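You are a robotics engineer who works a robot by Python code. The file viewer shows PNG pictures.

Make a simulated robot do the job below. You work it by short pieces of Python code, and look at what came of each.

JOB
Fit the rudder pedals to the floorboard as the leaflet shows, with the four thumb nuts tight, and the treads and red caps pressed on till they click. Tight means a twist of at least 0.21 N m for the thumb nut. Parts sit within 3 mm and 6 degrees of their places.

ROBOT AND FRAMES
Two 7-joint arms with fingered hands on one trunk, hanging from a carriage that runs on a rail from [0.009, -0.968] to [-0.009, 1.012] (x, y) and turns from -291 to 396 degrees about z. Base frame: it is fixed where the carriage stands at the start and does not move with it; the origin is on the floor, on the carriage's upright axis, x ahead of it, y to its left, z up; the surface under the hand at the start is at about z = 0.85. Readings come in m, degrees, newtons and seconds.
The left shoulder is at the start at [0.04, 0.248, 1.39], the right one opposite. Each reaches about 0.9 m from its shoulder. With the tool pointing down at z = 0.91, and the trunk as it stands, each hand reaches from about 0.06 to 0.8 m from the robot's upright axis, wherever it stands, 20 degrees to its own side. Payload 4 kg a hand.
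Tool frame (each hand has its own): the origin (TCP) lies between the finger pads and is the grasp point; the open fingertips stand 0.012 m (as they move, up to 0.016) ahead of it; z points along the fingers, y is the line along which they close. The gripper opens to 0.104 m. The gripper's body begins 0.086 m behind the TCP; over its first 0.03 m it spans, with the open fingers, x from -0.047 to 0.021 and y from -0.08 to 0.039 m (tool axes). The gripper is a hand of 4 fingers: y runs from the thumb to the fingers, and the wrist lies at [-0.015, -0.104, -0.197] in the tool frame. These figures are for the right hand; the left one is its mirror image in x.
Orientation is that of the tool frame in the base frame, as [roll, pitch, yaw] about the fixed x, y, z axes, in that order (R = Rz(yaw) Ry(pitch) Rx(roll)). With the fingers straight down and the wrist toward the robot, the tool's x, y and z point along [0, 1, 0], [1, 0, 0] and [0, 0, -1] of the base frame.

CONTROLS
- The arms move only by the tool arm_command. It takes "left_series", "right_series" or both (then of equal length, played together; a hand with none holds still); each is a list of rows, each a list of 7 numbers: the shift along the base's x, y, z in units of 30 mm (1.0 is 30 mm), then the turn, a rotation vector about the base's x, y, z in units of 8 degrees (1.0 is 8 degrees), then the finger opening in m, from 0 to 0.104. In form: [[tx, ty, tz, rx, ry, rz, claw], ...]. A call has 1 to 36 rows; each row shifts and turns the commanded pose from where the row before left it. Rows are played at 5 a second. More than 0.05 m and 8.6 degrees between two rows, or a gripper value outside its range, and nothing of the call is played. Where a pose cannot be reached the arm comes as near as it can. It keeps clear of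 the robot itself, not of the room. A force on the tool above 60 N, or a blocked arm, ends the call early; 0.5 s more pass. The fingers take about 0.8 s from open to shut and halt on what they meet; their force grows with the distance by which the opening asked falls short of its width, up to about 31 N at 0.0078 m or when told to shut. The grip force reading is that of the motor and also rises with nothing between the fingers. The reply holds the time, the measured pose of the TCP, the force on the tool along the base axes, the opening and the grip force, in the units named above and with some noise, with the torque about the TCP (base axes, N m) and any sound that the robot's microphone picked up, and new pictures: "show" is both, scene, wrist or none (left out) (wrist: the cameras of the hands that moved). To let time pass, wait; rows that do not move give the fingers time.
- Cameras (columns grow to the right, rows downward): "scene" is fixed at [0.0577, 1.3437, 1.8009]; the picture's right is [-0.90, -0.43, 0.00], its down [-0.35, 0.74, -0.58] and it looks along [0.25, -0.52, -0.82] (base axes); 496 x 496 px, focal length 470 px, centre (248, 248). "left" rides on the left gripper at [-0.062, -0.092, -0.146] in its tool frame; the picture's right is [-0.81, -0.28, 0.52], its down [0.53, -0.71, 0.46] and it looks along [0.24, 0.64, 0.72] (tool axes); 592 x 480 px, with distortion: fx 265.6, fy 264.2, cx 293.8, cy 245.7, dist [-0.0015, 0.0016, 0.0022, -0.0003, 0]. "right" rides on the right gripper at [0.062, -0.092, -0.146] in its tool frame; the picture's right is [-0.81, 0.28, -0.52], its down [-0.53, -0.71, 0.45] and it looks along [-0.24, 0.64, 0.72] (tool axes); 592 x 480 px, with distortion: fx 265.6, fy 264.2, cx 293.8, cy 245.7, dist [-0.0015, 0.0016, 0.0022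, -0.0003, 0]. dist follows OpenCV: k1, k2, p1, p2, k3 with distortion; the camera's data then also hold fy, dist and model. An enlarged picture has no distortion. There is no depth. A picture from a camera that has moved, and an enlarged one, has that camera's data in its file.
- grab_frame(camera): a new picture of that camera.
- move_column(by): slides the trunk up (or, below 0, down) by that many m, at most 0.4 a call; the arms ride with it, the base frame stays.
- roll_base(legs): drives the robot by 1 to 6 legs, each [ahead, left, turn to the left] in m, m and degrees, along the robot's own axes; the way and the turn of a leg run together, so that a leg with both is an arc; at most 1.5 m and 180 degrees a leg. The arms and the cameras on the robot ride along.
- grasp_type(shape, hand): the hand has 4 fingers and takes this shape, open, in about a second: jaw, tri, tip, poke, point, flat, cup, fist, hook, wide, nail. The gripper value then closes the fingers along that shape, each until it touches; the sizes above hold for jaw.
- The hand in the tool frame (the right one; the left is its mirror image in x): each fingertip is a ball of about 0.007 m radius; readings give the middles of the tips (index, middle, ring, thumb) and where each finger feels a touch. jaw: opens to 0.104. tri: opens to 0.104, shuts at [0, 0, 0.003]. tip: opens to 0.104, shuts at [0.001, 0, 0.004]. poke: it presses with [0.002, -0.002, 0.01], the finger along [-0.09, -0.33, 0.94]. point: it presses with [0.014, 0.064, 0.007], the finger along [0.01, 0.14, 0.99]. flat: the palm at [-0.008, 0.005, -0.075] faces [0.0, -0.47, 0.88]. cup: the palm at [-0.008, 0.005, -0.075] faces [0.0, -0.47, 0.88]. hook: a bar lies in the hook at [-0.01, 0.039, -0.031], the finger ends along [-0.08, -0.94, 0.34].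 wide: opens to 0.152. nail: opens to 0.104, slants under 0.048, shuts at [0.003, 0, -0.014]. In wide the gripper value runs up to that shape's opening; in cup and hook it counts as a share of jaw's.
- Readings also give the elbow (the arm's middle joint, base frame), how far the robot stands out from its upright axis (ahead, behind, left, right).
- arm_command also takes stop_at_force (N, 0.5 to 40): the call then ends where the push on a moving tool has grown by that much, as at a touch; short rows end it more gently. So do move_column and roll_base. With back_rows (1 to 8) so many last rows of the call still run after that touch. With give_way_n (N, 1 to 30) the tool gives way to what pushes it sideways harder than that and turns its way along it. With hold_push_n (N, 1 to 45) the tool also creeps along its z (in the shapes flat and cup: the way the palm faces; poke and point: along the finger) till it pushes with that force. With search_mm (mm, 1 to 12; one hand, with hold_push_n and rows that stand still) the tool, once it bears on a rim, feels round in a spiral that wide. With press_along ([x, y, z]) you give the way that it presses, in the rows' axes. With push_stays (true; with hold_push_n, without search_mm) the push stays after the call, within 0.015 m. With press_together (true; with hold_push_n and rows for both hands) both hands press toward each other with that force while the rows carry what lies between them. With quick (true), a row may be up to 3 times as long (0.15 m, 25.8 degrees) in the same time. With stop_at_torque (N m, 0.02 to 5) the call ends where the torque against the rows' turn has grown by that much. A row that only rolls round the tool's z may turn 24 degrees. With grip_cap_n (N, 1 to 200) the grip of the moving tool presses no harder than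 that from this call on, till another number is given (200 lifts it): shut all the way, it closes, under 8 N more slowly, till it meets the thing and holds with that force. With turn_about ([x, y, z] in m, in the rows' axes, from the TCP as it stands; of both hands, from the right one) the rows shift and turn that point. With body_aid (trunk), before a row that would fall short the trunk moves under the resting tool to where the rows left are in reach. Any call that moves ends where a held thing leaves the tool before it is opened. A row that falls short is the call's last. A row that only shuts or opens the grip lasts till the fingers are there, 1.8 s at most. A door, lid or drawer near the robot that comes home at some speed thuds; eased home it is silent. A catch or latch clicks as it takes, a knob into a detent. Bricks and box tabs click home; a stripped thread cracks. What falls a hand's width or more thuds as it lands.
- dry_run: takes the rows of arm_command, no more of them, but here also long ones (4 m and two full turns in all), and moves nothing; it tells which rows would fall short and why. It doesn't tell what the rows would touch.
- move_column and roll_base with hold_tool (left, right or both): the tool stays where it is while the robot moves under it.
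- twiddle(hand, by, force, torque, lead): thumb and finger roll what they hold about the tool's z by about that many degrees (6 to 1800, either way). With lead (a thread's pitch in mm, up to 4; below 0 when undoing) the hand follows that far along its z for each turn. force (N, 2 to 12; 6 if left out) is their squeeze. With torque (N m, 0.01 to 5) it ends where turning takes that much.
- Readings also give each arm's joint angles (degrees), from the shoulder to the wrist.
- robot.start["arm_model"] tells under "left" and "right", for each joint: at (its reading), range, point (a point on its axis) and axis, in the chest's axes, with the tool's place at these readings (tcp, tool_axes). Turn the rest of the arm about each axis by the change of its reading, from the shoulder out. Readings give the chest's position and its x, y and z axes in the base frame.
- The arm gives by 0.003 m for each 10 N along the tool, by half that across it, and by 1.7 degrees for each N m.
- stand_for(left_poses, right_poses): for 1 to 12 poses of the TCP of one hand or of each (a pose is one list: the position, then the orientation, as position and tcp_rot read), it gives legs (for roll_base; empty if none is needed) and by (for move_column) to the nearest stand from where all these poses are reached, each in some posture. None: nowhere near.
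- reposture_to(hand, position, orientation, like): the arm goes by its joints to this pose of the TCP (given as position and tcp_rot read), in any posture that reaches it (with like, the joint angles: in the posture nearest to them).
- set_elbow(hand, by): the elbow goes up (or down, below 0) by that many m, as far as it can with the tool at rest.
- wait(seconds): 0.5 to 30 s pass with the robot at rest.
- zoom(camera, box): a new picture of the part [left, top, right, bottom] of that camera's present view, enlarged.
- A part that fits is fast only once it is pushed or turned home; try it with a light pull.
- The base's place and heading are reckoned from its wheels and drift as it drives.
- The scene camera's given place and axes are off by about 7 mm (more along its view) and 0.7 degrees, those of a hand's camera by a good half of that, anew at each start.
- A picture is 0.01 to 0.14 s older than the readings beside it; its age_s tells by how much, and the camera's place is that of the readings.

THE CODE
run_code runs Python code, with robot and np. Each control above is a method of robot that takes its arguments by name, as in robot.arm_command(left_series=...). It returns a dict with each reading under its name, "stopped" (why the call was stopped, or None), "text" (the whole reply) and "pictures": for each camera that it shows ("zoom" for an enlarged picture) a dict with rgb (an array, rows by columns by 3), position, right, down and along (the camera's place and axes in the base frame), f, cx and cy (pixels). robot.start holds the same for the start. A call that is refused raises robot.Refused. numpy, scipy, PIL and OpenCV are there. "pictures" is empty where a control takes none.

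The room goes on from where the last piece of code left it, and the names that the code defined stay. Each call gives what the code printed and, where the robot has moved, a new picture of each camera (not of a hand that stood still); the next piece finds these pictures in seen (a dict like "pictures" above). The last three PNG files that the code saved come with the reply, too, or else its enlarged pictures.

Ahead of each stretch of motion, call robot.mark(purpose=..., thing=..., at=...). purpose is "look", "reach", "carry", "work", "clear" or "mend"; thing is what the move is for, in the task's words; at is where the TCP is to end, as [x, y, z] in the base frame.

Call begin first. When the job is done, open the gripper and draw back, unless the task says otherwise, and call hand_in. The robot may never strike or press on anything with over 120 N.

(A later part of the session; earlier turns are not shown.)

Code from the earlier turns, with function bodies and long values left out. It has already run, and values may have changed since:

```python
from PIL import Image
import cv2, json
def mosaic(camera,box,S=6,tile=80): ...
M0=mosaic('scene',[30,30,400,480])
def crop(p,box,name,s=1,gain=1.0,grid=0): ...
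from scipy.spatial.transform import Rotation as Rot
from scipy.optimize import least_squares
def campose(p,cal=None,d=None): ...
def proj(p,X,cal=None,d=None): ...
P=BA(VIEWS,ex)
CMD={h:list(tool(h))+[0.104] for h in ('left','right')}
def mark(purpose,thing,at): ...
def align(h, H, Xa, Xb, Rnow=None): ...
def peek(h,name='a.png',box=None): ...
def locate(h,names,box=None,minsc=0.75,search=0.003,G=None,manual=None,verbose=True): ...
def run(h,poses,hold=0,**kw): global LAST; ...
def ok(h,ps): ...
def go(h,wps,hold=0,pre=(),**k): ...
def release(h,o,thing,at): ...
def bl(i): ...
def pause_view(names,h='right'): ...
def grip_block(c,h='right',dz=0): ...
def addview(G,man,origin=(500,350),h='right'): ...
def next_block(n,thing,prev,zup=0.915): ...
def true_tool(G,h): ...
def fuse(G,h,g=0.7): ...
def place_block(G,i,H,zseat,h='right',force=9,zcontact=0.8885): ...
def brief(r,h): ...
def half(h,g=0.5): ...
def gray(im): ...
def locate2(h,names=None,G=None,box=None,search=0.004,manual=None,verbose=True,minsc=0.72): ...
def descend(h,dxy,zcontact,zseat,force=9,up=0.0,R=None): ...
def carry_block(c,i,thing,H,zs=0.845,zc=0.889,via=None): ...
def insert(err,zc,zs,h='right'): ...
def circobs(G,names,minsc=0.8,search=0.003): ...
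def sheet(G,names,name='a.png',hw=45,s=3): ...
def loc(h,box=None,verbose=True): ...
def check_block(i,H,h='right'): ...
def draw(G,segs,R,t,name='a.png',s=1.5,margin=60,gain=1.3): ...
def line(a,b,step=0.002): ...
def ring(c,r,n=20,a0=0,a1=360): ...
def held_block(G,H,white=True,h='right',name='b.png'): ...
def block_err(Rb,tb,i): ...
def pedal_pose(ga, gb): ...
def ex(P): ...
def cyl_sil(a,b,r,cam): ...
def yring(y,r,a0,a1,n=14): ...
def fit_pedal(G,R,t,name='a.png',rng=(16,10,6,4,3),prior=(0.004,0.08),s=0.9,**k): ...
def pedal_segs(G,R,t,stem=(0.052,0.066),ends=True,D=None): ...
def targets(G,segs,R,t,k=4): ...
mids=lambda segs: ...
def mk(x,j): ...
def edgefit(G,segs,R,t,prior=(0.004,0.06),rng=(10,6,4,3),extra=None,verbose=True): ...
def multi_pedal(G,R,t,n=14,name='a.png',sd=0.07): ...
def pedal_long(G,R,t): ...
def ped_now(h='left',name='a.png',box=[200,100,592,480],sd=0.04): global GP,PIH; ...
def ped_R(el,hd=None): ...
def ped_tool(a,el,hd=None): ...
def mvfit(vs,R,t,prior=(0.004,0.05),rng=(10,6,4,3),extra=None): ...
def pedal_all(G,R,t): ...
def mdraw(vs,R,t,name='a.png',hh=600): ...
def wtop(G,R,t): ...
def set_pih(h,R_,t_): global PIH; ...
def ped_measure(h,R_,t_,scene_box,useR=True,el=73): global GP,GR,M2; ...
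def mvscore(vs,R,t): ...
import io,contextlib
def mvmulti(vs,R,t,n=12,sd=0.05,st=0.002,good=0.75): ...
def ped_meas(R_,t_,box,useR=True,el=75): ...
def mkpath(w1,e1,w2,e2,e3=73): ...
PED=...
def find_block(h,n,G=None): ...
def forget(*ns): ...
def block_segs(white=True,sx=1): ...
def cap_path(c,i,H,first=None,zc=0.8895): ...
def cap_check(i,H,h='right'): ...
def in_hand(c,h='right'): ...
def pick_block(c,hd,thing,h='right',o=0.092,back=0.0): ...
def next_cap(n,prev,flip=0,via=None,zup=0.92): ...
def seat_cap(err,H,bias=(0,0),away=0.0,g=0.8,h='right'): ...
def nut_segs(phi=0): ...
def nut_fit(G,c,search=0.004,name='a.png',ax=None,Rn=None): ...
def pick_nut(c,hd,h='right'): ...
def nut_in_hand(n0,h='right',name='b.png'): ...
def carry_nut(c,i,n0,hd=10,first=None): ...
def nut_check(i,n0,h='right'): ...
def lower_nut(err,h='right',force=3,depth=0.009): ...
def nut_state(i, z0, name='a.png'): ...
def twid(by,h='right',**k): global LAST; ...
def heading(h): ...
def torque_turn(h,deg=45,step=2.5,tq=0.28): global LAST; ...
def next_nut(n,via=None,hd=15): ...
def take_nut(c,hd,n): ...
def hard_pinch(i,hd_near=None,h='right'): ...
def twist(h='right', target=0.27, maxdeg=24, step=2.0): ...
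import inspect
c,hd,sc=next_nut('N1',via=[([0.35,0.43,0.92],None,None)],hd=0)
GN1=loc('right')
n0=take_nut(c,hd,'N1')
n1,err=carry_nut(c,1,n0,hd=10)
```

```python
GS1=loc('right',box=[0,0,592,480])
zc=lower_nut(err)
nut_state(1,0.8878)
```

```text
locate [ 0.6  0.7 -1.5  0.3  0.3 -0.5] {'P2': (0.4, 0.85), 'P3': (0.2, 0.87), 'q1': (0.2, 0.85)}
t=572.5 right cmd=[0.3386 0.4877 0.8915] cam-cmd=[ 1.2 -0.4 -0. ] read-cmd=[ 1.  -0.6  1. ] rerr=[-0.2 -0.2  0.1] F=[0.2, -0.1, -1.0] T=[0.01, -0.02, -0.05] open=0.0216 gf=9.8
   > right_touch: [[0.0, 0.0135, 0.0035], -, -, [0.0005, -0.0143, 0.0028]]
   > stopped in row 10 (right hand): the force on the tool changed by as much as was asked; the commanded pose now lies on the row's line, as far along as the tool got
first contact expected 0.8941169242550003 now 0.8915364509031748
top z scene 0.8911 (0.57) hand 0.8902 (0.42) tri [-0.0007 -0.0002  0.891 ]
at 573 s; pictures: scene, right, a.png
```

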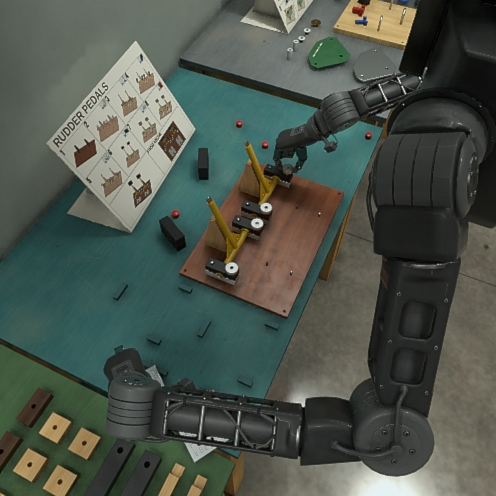

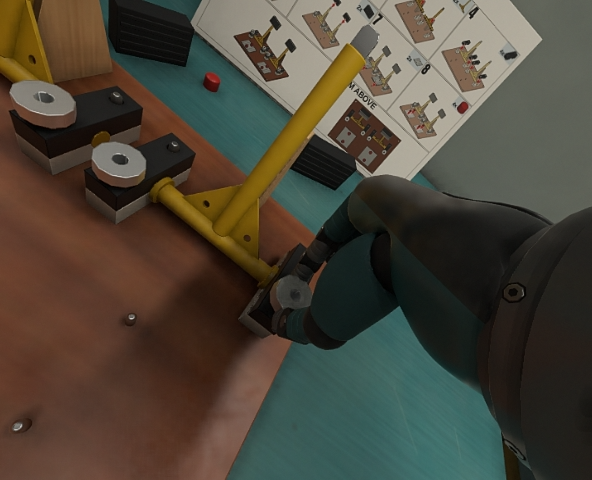

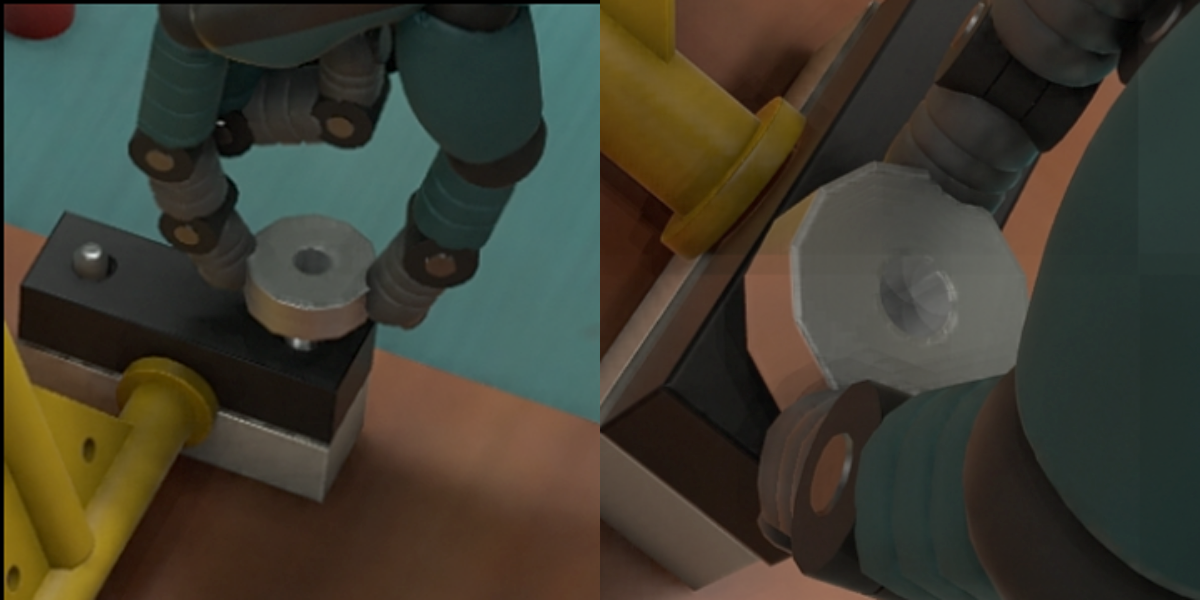

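```python
def nut_pose(i,z0,name='a.png'):
    S=P['S%d'%i];u,v=proj(dict(M0,f=M0['f']/6,cx=M0['cx']/6+30,cy=M0['cy']/6+30),S);u,v=int(u),int(v)
    Ms=mosaic('scene',[u-25,v-25,u+25,v+25]);Ms['cam']='scene';Gh=loc('right',verbose=False)
    best=None
    for phi in range(0,30,6):
        fn=lambda G,R,t,phi=phi:nut_segs(phi)
        vs=[(Ms,fn),(Gh,fn)]
        with contextlib.redirect_stdout(io.StringIO()): R,t=mvfit(vs,np.eye(3),np.r_[S[:2],z0],prior=(0.004,0.2))
        s=mvscore(vs,R,t)
        if best is None or s>best[0]: best=(s,R,t,vs)
    s,R,t,vs=best;print('score',s,'axis',np.round(R[:,2],3),'top-S',np.round((t-S)*1000,1),'bottom-S',np.round((t-R[:,2]*0.016-S)*1000,1));mdraw(vs,R,t,name)
    return R,t
Rn,tn=nut_pose(1,0.891)
```

```text
score 0.8333333333333333 axis [-0.015  0.024  1.   ] top-S [-0.7 -0.1 15.2] bottom-S [-0.4 -0.5 -0.8]
at 573 s; pictures: a.png
```

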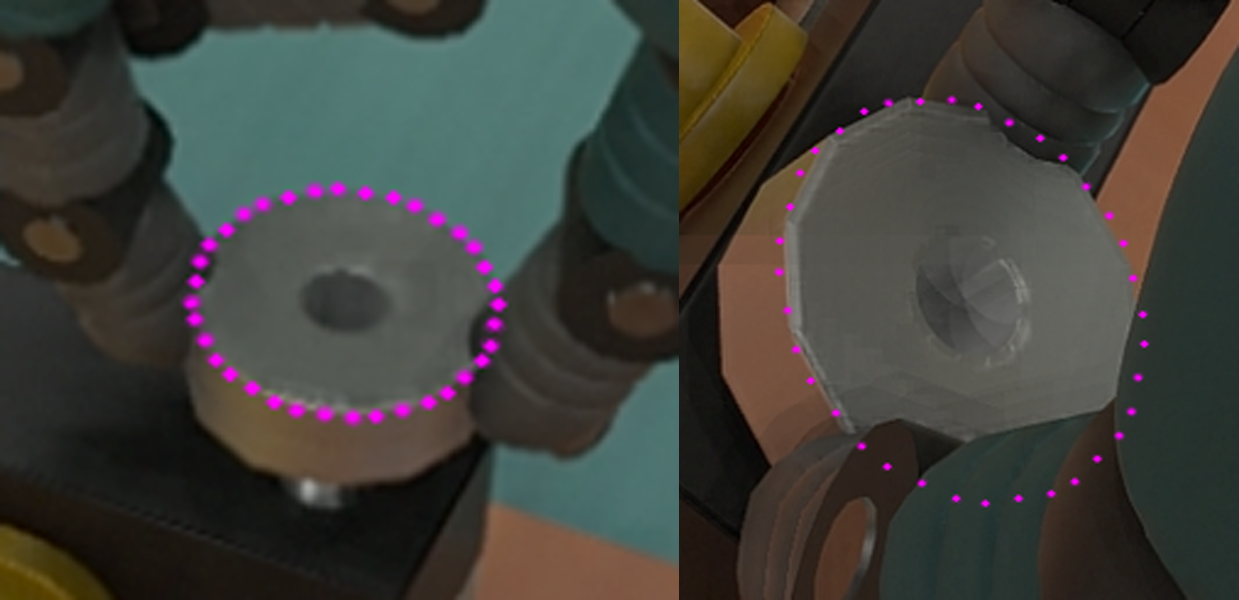

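```python
p0,R,o=CMD['right'];q=p0[:2]+[0.0003,0.0004]
r=run('right',[(np.r_[q,z],R,o) for z in np.arange(p0[2]-0.0005,0.8865,-0.001)],stop_at_force=4)
nut_state(1,0.8878)
```

```text
t=573.8 right cmd=[0.3389 0.4881 0.887 ] cam-cmd=[ 0.8 -0.3  1.6] read-cmd=[ 2.5 -0.1  1.2] rerr=[-0.  -0.2  0.1] F=[0.4, -0.6, 0.8] T=[0.0, -0.01, 0.02] open=0.0216 gf=9.8
   > right_touch: [[0.0, 0.0137, 0.0038], -, -, [0.0003, -0.0141, 0.0032]]
top z scene 0.8877 (0.54) hand 0.8876 (0.46) tri [0.0002 0.0001 0.8875]
at 574 s; pictures: scene, right, a.png
```

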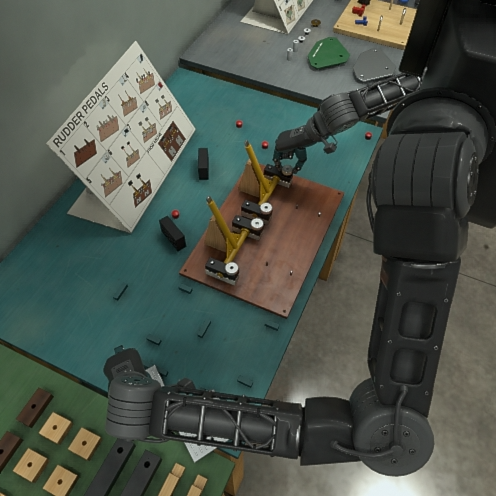

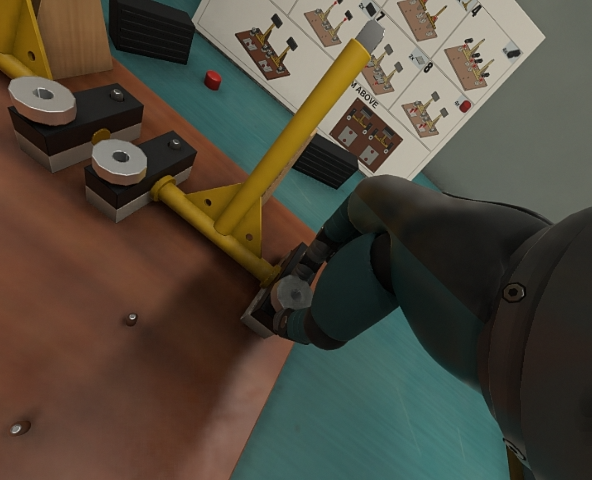

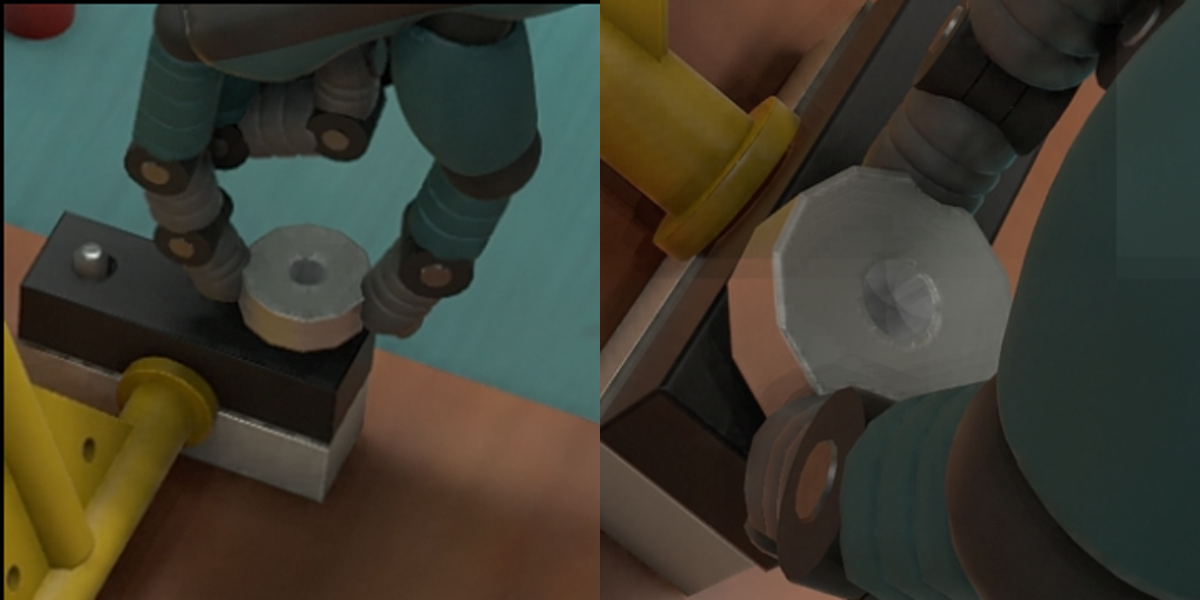

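```python
mark('work','thumb nut',[0.339,0.488,0.882])
r=twid(1080,force=6,lead=1.7)
nut_state(1,0.8835)
```

```text
t=627.3 right cmd=[0.3389 0.4881 0.887 ] cam-cmd=[-0.5 -0.9 -4. ] read-cmd=[ 1.  -0.2 -4.1] rerr=[-0.  -0.2  0. ] F=[0.7, -0.7, 0.0] T=[0.03, -0.02, 0.01] open=0.0281 gf=0.2
   > fingers rolled: 1079.0
   > strokes: 27
[179.9, 0.0, 100.0] [0.3399, 0.4879, 0.8829]
top z scene 0.8828 (0.66) hand 0.8824 (0.59) tri [0.0002 0.0001 0.8825]
at 627 s; pictures: scene, right, a.png
```

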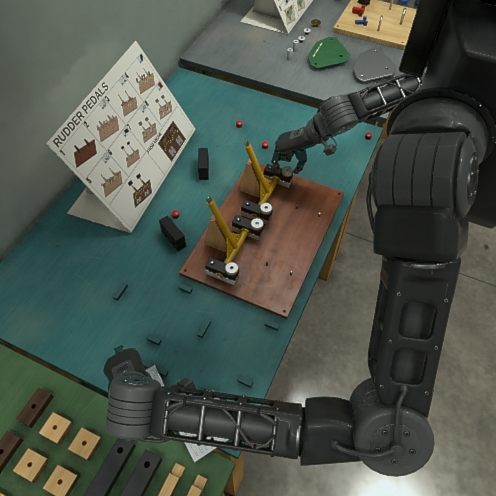

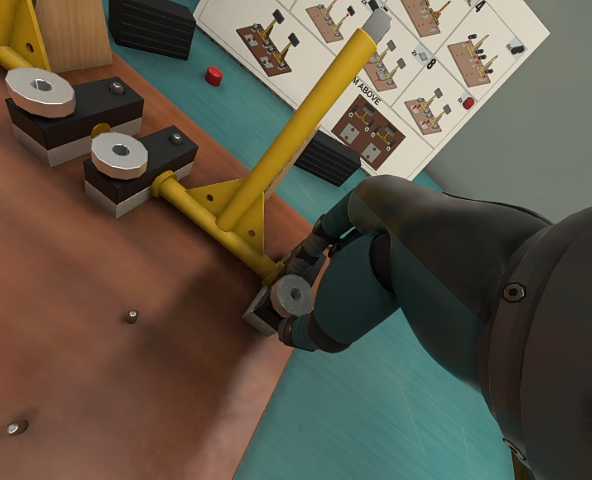

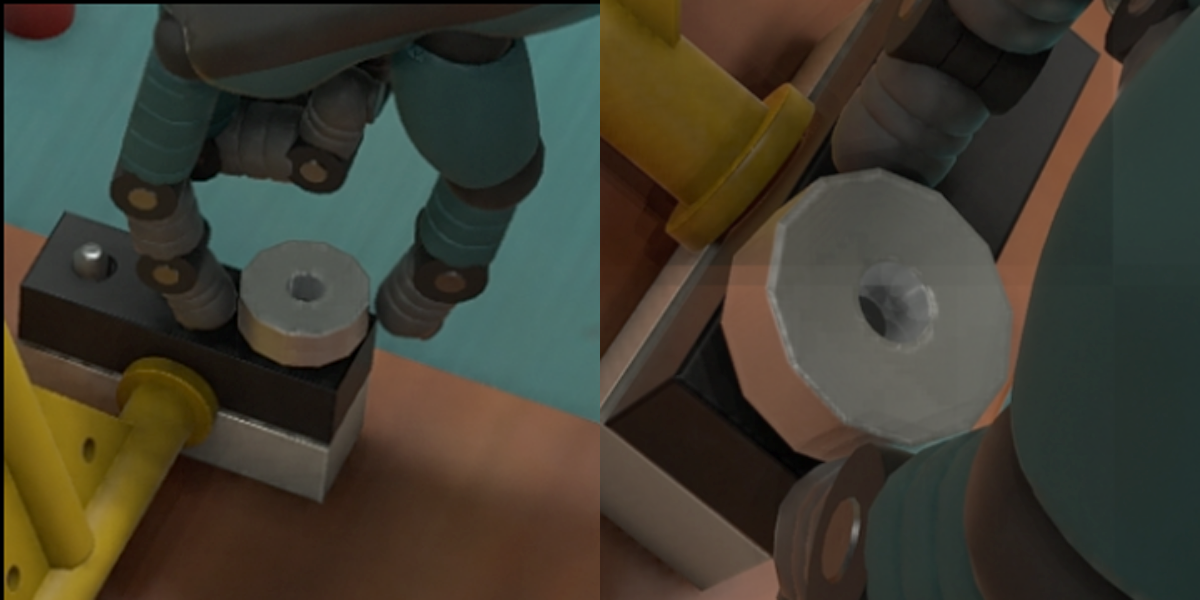

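```python
r=twid(330,force=6,torque=0.07)
G=loc('right',verbose=False);print(nut_fit(G,np.r_[P['S1'][:2],0.8826]))
```

```text
t=634.2 right cmd=[0.3384 0.4872 0.883 ] cam-cmd=[-0.1  0.5  0.2] read-cmd=[1.4 1.1 0.2] rerr=[ 0. -0.  0.] F=[-0.3, -0.5, 0.0] T=[-0.01, -0.06, -0.03] open=0.031 gf=0.1
   > right_mean force: [-1.52, -0.29, 0.18]
   > fingers rolled: 66.0
   > strokes: 2
   > stopped: the twist at the wrist rose to the torque asked for
[179.9, 0.0, 100.1] [0.3398, 0.4883, 0.8832]
nut (array([0.3394, 0.4883, 0.8826]), 0.0144, 0.53) hole off [-0.1 -0.3  0. ] 0.52 phi (np.float64(0.5861100435024763), 8)
(array([0.3394, 0.4883, 0.8826]), -7, 0.53)
at 634 s; pictures: scene, a.png
```

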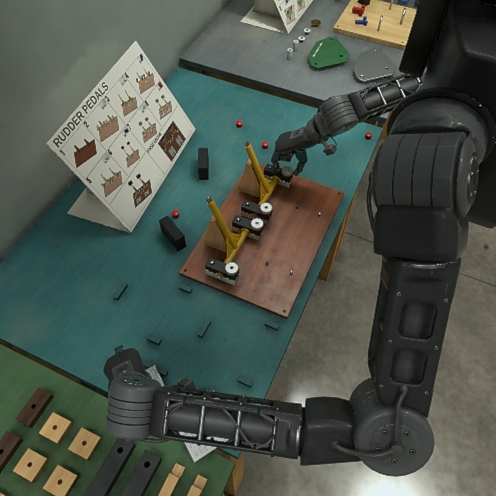

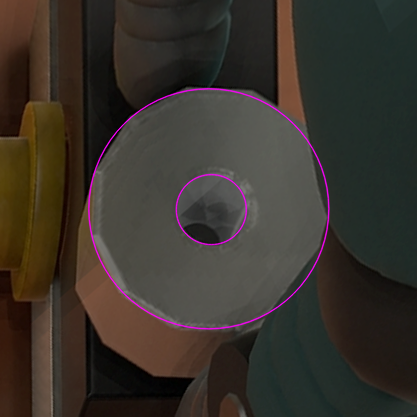

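```python
r=hard_pinch(1,18)
if r['right_gripper_force']>25 and np.hypot(*r['right_force'][:2])<5:
    r=twist()
    r=robot.wait(seconds=0.5);LAST=r;print(r['right_torque'],r['right_mean force'])
```

```text
nut (array([0.339, 0.488, 0.883]), 0.0146, 0.53) hole off [0.  0.2 0. ] 0.51 phi (np.float64(0.7575124075002339), 16)
nut in tool [ 0.5 -0.1 -1. ]
heading 18 -> 31.0
t=637.2 right cmd=[0.3388 0.4882 0.8834] cam-cmd=[ 1.1 -0.5  0.4] read-cmd=[ 1.   0.1 -0.6] rerr=[-0.1 -0.1  0.2] F=[-0.2, -0.6, 0.9] T=[0.0, -0.01, 0.0] open=0.0187 gf=30.9
   > right_mean force: [-0.13, 0.01, 0.33]
   > right_touch: [[-0.0001, 0.0146, 0.0046], -, -, [-0.0005, -0.0148, 0.0026]]
[[0.0005, 0.0173, 0.0041], [-0.0092, -0.004, -0.0559], [-0.0253, -0.0065, -0.0629], [0.0004, -0.0183, 0.0033]]
t=640.6 right cmd=[0.3388 0.4882 0.8834] cam-cmd=[ 0.5 -0.6 -1.5] read-cmd=[ 0.5  0.7 -1.7] rerr=[ 0.2 -0.  -0.1] F=[0.2, 0.5, 0.1] T=[0.06, -0.01, 0.28] open=0.0183 gf=31.0
   > right_touch: [[-0.0001, 0.0147, 0.0048], -, -, [-0.0016, -0.0135, 0.003]]
   > stopped in row 10 (right hand): the torque grew by the amount asked; the commanded pose is now the measured one
turned -17.499982175206046 [[0.0013, 0.0166, 0.0041], [-0.0088, -0.0017, -0.0593], [-0.0246, -0.004, -0.0667], [-0.0033, -0.0178, 0.003]]
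[0.02, -0.01, 0.32] [-0.02, -0.72, 0.74]
at 641 s; pictures: scene, right, b.png
```

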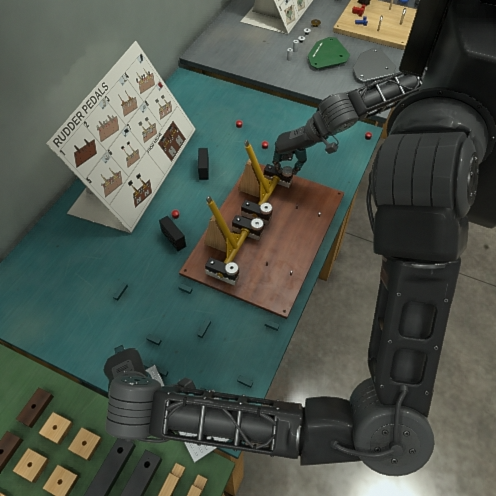

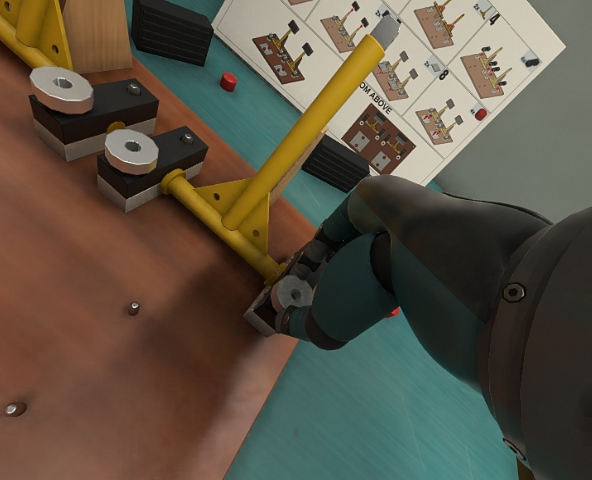

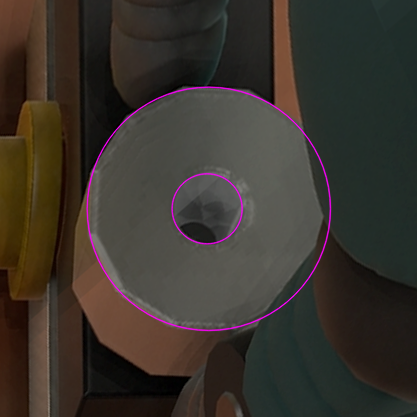

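```python
forget('S1')
GS2=loc('right',box=[0,0,592,480])
L1=mosaic('right',[220,0,560,190],S=6,tile=78);crop(L1,[0,0,L1['rgb'].shape[1],L1['rgb'].shape[0]],'a.png',0.8,1.2)
u=proj(GS2,[0.574,0.532,0.845]);crop(GS2,[u[0]-220,u[1]-180,u[0]+220,u[1]+180],'b.png',2,1.8,50)
u=proj(GS2,[0.528,0.782,0.845]);crop(GS2,[u[0]-220,0,u[0]+220,u[1]+180],'c.png',2,1.8,50)
```

```text
locate [-0.5 -0.4 -0.6 -0.   0.7 -1.7] {'P2': (0.3, 0.84), 'P3': (0.4, 0.83), 'q1': (0.1, 0.77)}
at 641 s; pictures: a.png, b.png, c.png
```

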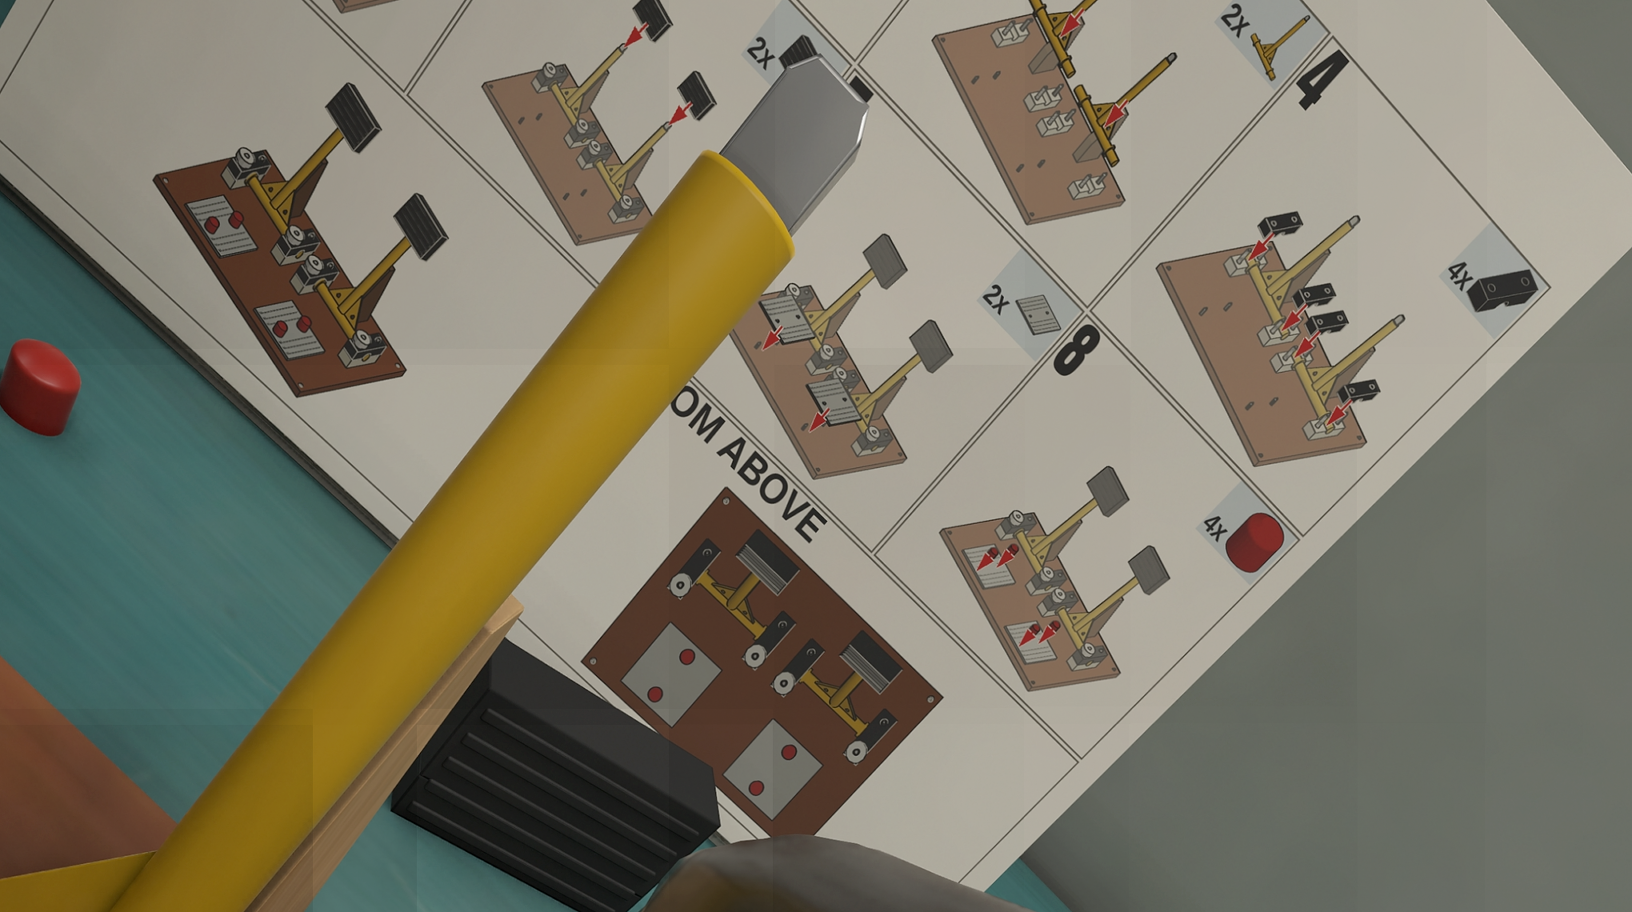

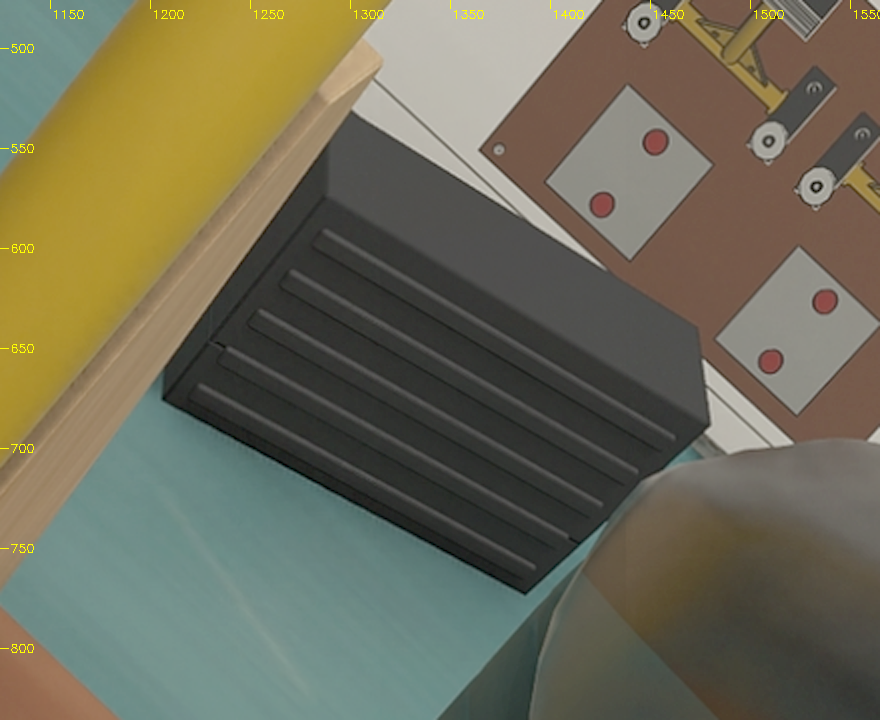

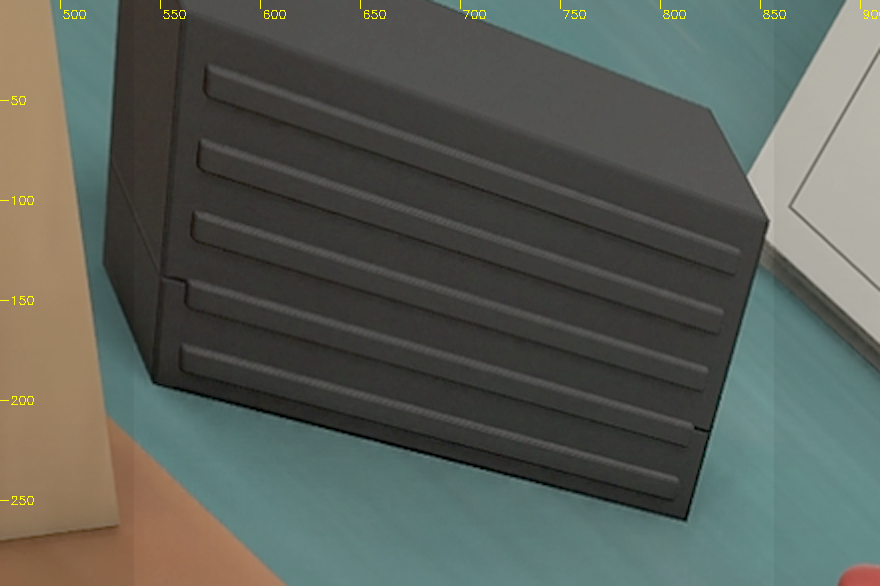

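```python
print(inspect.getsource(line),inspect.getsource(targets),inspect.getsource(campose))
def box_segs(dims,step=0.004,trim=0.003):
    T,L,H=dims
    def fn(G,R,t):
        cam=R.T@(campose(G)[1]-t);lo=np.array([-T/2,-L/2,0]);hi=np.array([T/2,L/2,H]);out=[]
        vis=lambda ax,s:(cam[ax]>hi[ax]) if s else (cam[ax]<lo[ax])
        for ax in range(3):
            a,b=[k for k in range(3) if k!=ax]
            for sa in (0,1):
                for sb in (0,1):
                    if vis(a,sa) or vis(b,sb):
                        p=lo.copy();p[a]=(lo,hi)[sa][a];p[b]=(lo,hi)[sb][b];q=p.copy();q[ax]=hi[ax]-trim;p[ax]+=trim
                        out.append(line(p,q,step))
        return out
    return fn
def scene_at(X,hw=30):
    u,v=proj(dict(M0,f=M0['f']/6,cx=M0['cx']/6+30,cy=M0['cy']/6+30),X);u,v=int(u),int(v)
    Ms=mosaic('scene',[max(0,u-hw),max(0,v-hw),min(496,u+hw),min(496,v+hw)]);Ms['cam']='scene';return Ms
Rz=lambda a:Rot.from_euler('z',a,degrees=True).as_matrix()
MTR=scene_at([0.574,0.532,0.845]);MTL=scene_at([0.528,0.782,0.845])
TD=(0.0255,0.080,0.048);fn=box_segs(TD)
mdraw([(MTR,fn),(GS1,fn),(GS2,fn)],Rz(27.6),np.array([0.574,0.532,0.819]),'a.png',450)
mdraw([(MTL,fn),(GS1,fn),(GS2,fn)],Rz(62.5),np.array([0.528,0.782,0.819]),'b.png',450)
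```

```text
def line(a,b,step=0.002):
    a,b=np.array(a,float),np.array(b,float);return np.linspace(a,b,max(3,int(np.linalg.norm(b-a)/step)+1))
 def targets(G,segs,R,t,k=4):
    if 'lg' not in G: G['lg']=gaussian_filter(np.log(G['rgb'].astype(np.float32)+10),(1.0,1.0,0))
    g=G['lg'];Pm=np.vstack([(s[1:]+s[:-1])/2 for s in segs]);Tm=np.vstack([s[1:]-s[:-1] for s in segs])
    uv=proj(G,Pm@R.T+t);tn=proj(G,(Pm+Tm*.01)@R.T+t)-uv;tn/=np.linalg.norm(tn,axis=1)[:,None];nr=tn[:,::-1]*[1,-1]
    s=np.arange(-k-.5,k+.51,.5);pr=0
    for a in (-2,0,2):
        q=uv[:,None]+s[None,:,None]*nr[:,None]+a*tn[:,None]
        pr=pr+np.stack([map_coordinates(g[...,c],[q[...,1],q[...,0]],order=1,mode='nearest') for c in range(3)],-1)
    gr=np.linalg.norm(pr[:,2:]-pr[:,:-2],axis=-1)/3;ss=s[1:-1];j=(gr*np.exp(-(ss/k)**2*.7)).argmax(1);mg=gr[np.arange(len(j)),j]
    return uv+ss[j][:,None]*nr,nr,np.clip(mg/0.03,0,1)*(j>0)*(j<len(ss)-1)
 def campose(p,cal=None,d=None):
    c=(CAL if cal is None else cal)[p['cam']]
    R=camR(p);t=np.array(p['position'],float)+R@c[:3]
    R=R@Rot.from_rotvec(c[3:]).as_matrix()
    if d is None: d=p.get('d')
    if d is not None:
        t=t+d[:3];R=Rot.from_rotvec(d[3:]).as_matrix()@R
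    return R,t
at 641 s; pictures: a.png, b.png
```

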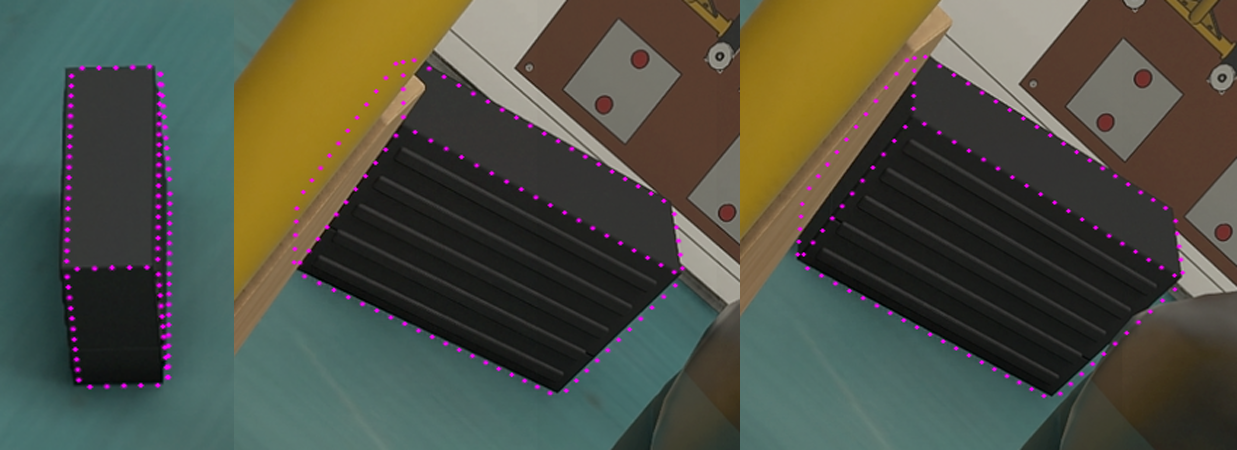

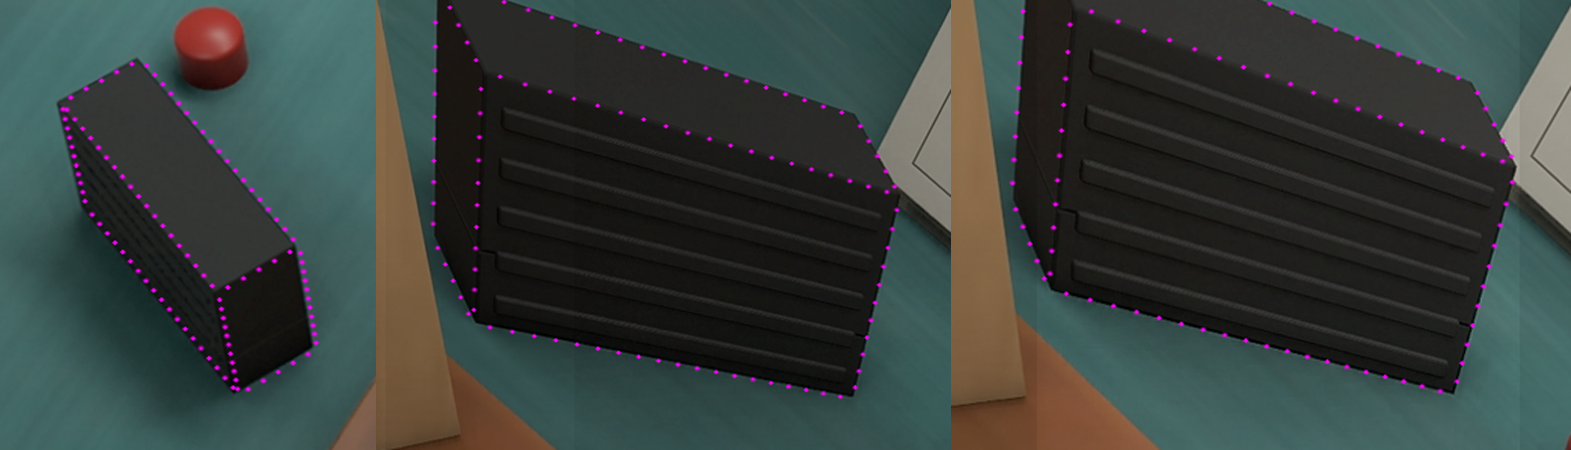

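```python
def parfit(model,x0,sig,rng=(10,6,4,3)):
    # model(x)-> list of (G, segs in base frame) with a constant number of points
    x=np.array(x0,float);x0=x.copy();sig=np.array(sig,float);I=np.eye(3);Z=np.zeros(3)
    for k in rng:
        T=[targets(G_,sg,I,Z,k) for G_,sg in model(x)];fs=max(0.8,k/5)
        def es(x): return [(((proj(G_,mids(sg))-tg)*nr).sum(1),w) for (G_,sg),(tg,nr,w) in zip(model(x),T)]
        def f(x):
            e=np.concatenate([a*w for a,w in es(x)]);e=np.sign(e)*fs*np.sqrt(np.log1p((e/fs)**2))*0.4
            return np.concatenate([e,(x-x0)/sig])
        x=least_squares(f,x,x_scale=sig,max_nfev=25).x
    print('inl',[round(float(((np.abs(a)<1.2)&(w>.3)).mean()),2) for a,w in es(x)]);return x
def tread_model(views):
    base=[box_segs(TD)(G_,R_,t_) for G_,R_,t_,_ in views]
    def model(x):
        out=[]
        for (G_,R_,t_,j),sg in zip(views,base):
            sc_=np.array(x[:3])/TD;q=x[4+3*j:7+3*j];out.append((G_,[(s*sc_)@Rz(q[2]).T+[q[0],q[1],x[3]] for s in sg]))
        return out
    return model
tR0,tL0=np.array([0.575,0.5325,0.819]),np.array([0.5285,0.782,0.819])
views=[(G_,Rz(27.6),tR0,0) for G_ in (MTR,GS1,GS2)]+[(G_,Rz(62.5),tL0,1) for G_ in (MTL,GS1,GS2)]
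x=parfit(tread_model(views),[*TD,0.819,*tR0[:2],27.6,*tL0[:2],62.5],[.002,.002,.002,.001,.003,.003,3,.003,.003,3]);print(np.round(x,4))
TD=tuple(x[:3]);TRD={'R':(Rz(x[6]),np.array([x[4],x[5],x[3]]),x[6]),'L':(Rz(x[9]),np.array([x[7],x[8],x[3]]),x[9])}
fn=box_segs(TD)
mdraw([(MTR,fn),(GS1,fn),(GS2,fn)],*TRD['R'][:2],'a.png',450);mdraw([(MTL,fn),(GS1,fn),(GS2,fn)],*TRD['L'][:2],'b.png',450)
print(PED)
```

```text
inl [0.77, 0.82, 0.86, 0.83, 0.97, 0.88]
[ 0.0263  0.0798  0.0477  0.819   0.5752  0.533  27.6567  0.5287  0.7825 62.1644]
{1: (array([[ 0.3787, -0.0086, -0.9255],
       [ 0.0008,  1.    , -0.009 ],
       [ 0.9255,  0.0027,  0.3787]]), array([0.3642, 0.56  , 0.849 ])), 2: (array([[ 0.3816, -0.0092, -0.9243],
       [ 0.0012,  1.    , -0.0095],
       [ 0.9243,  0.0025,  0.3816]]), array([0.363 , 0.7581, 0.848 ]))}
at 641 s; pictures: a.png, b.png
```

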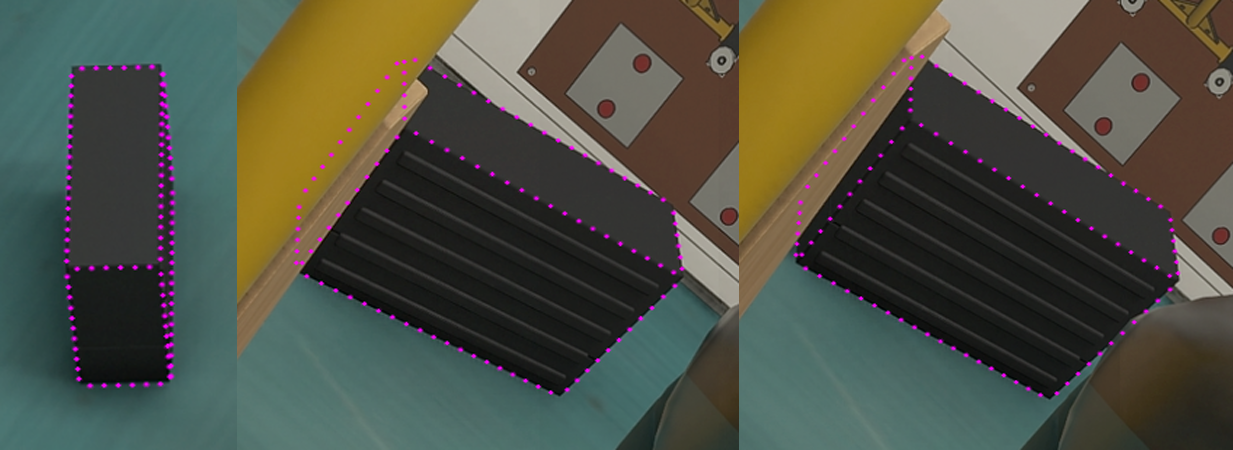

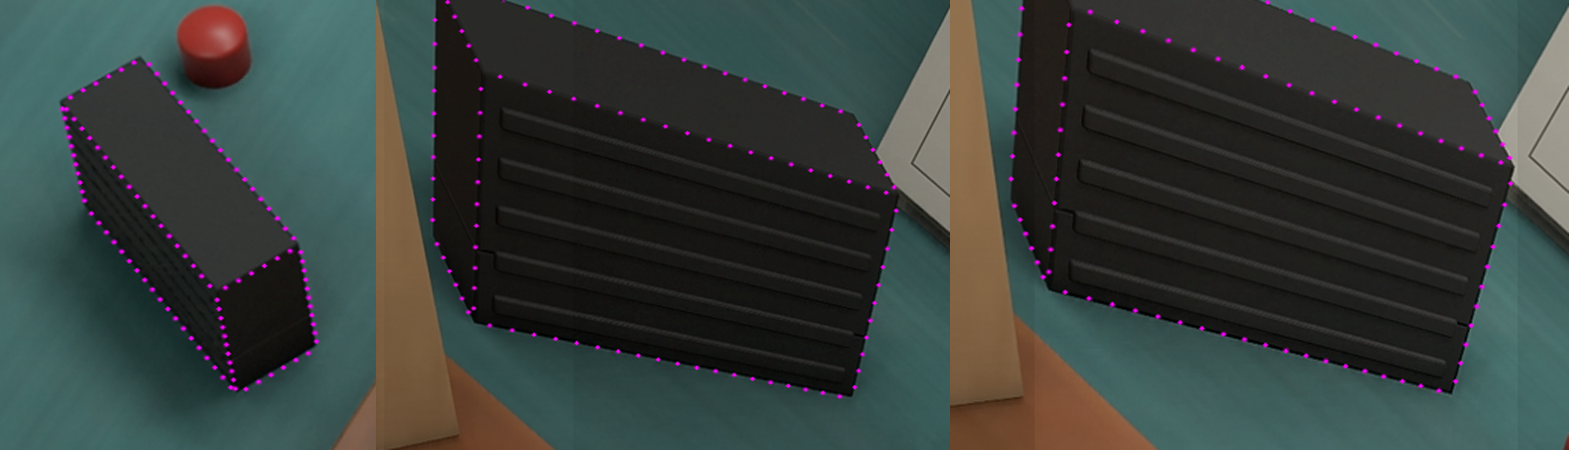

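```python
tip=lambda i,s=0.169:PED[i][1]+PED[i][0]@[s,0,0]
MT1=scene_at(tip(1),12);MT2=scene_at(tip(2),12)
def ten_segs(w=0.006,th=0.004,s0=0.1625,s1=0.1755):
    out=[]
    for a in (-1,1):
        for b in (-1,1): out.append(line([s0,a*w,b*th],[s1,a*w,b*th],0.002))
    return out
ims=[]
for G_,i in ((MT1,1),(MT2,2),(GS2,1),(GS1,1)):
    R,t=PED[i];u=proj(G_,tip(i));hw=int(0.02*G_['f']/np.linalg.norm(campose(G_)[1]-tip(i)))
    im=cv2.resize(cv2.getRectSubPix(G_['rgb'],(2*hw,2*hw),tuple(map(float,u))),(500,500),interpolation=cv2.INTER_CUBIC);im=np.ascontiguousarray((255*(im/255.)**.8).astype(np.uint8));im0=im.copy()
    for q in proj(G_,np.vstack(ten_segs())@R.T+t): q=(q-u)*250/hw+249.5;cv2.circle(im,(int(q[0]*16),int(q[1]*16)),20,(255,0,255),-1,cv2.LINE_AA,4)
    ims.append(np.vstack([im0,im]))
Image.fromarray(np.hstack(ims)).save('a.png')
```

```text
at 641 s; pictures: a.png
```

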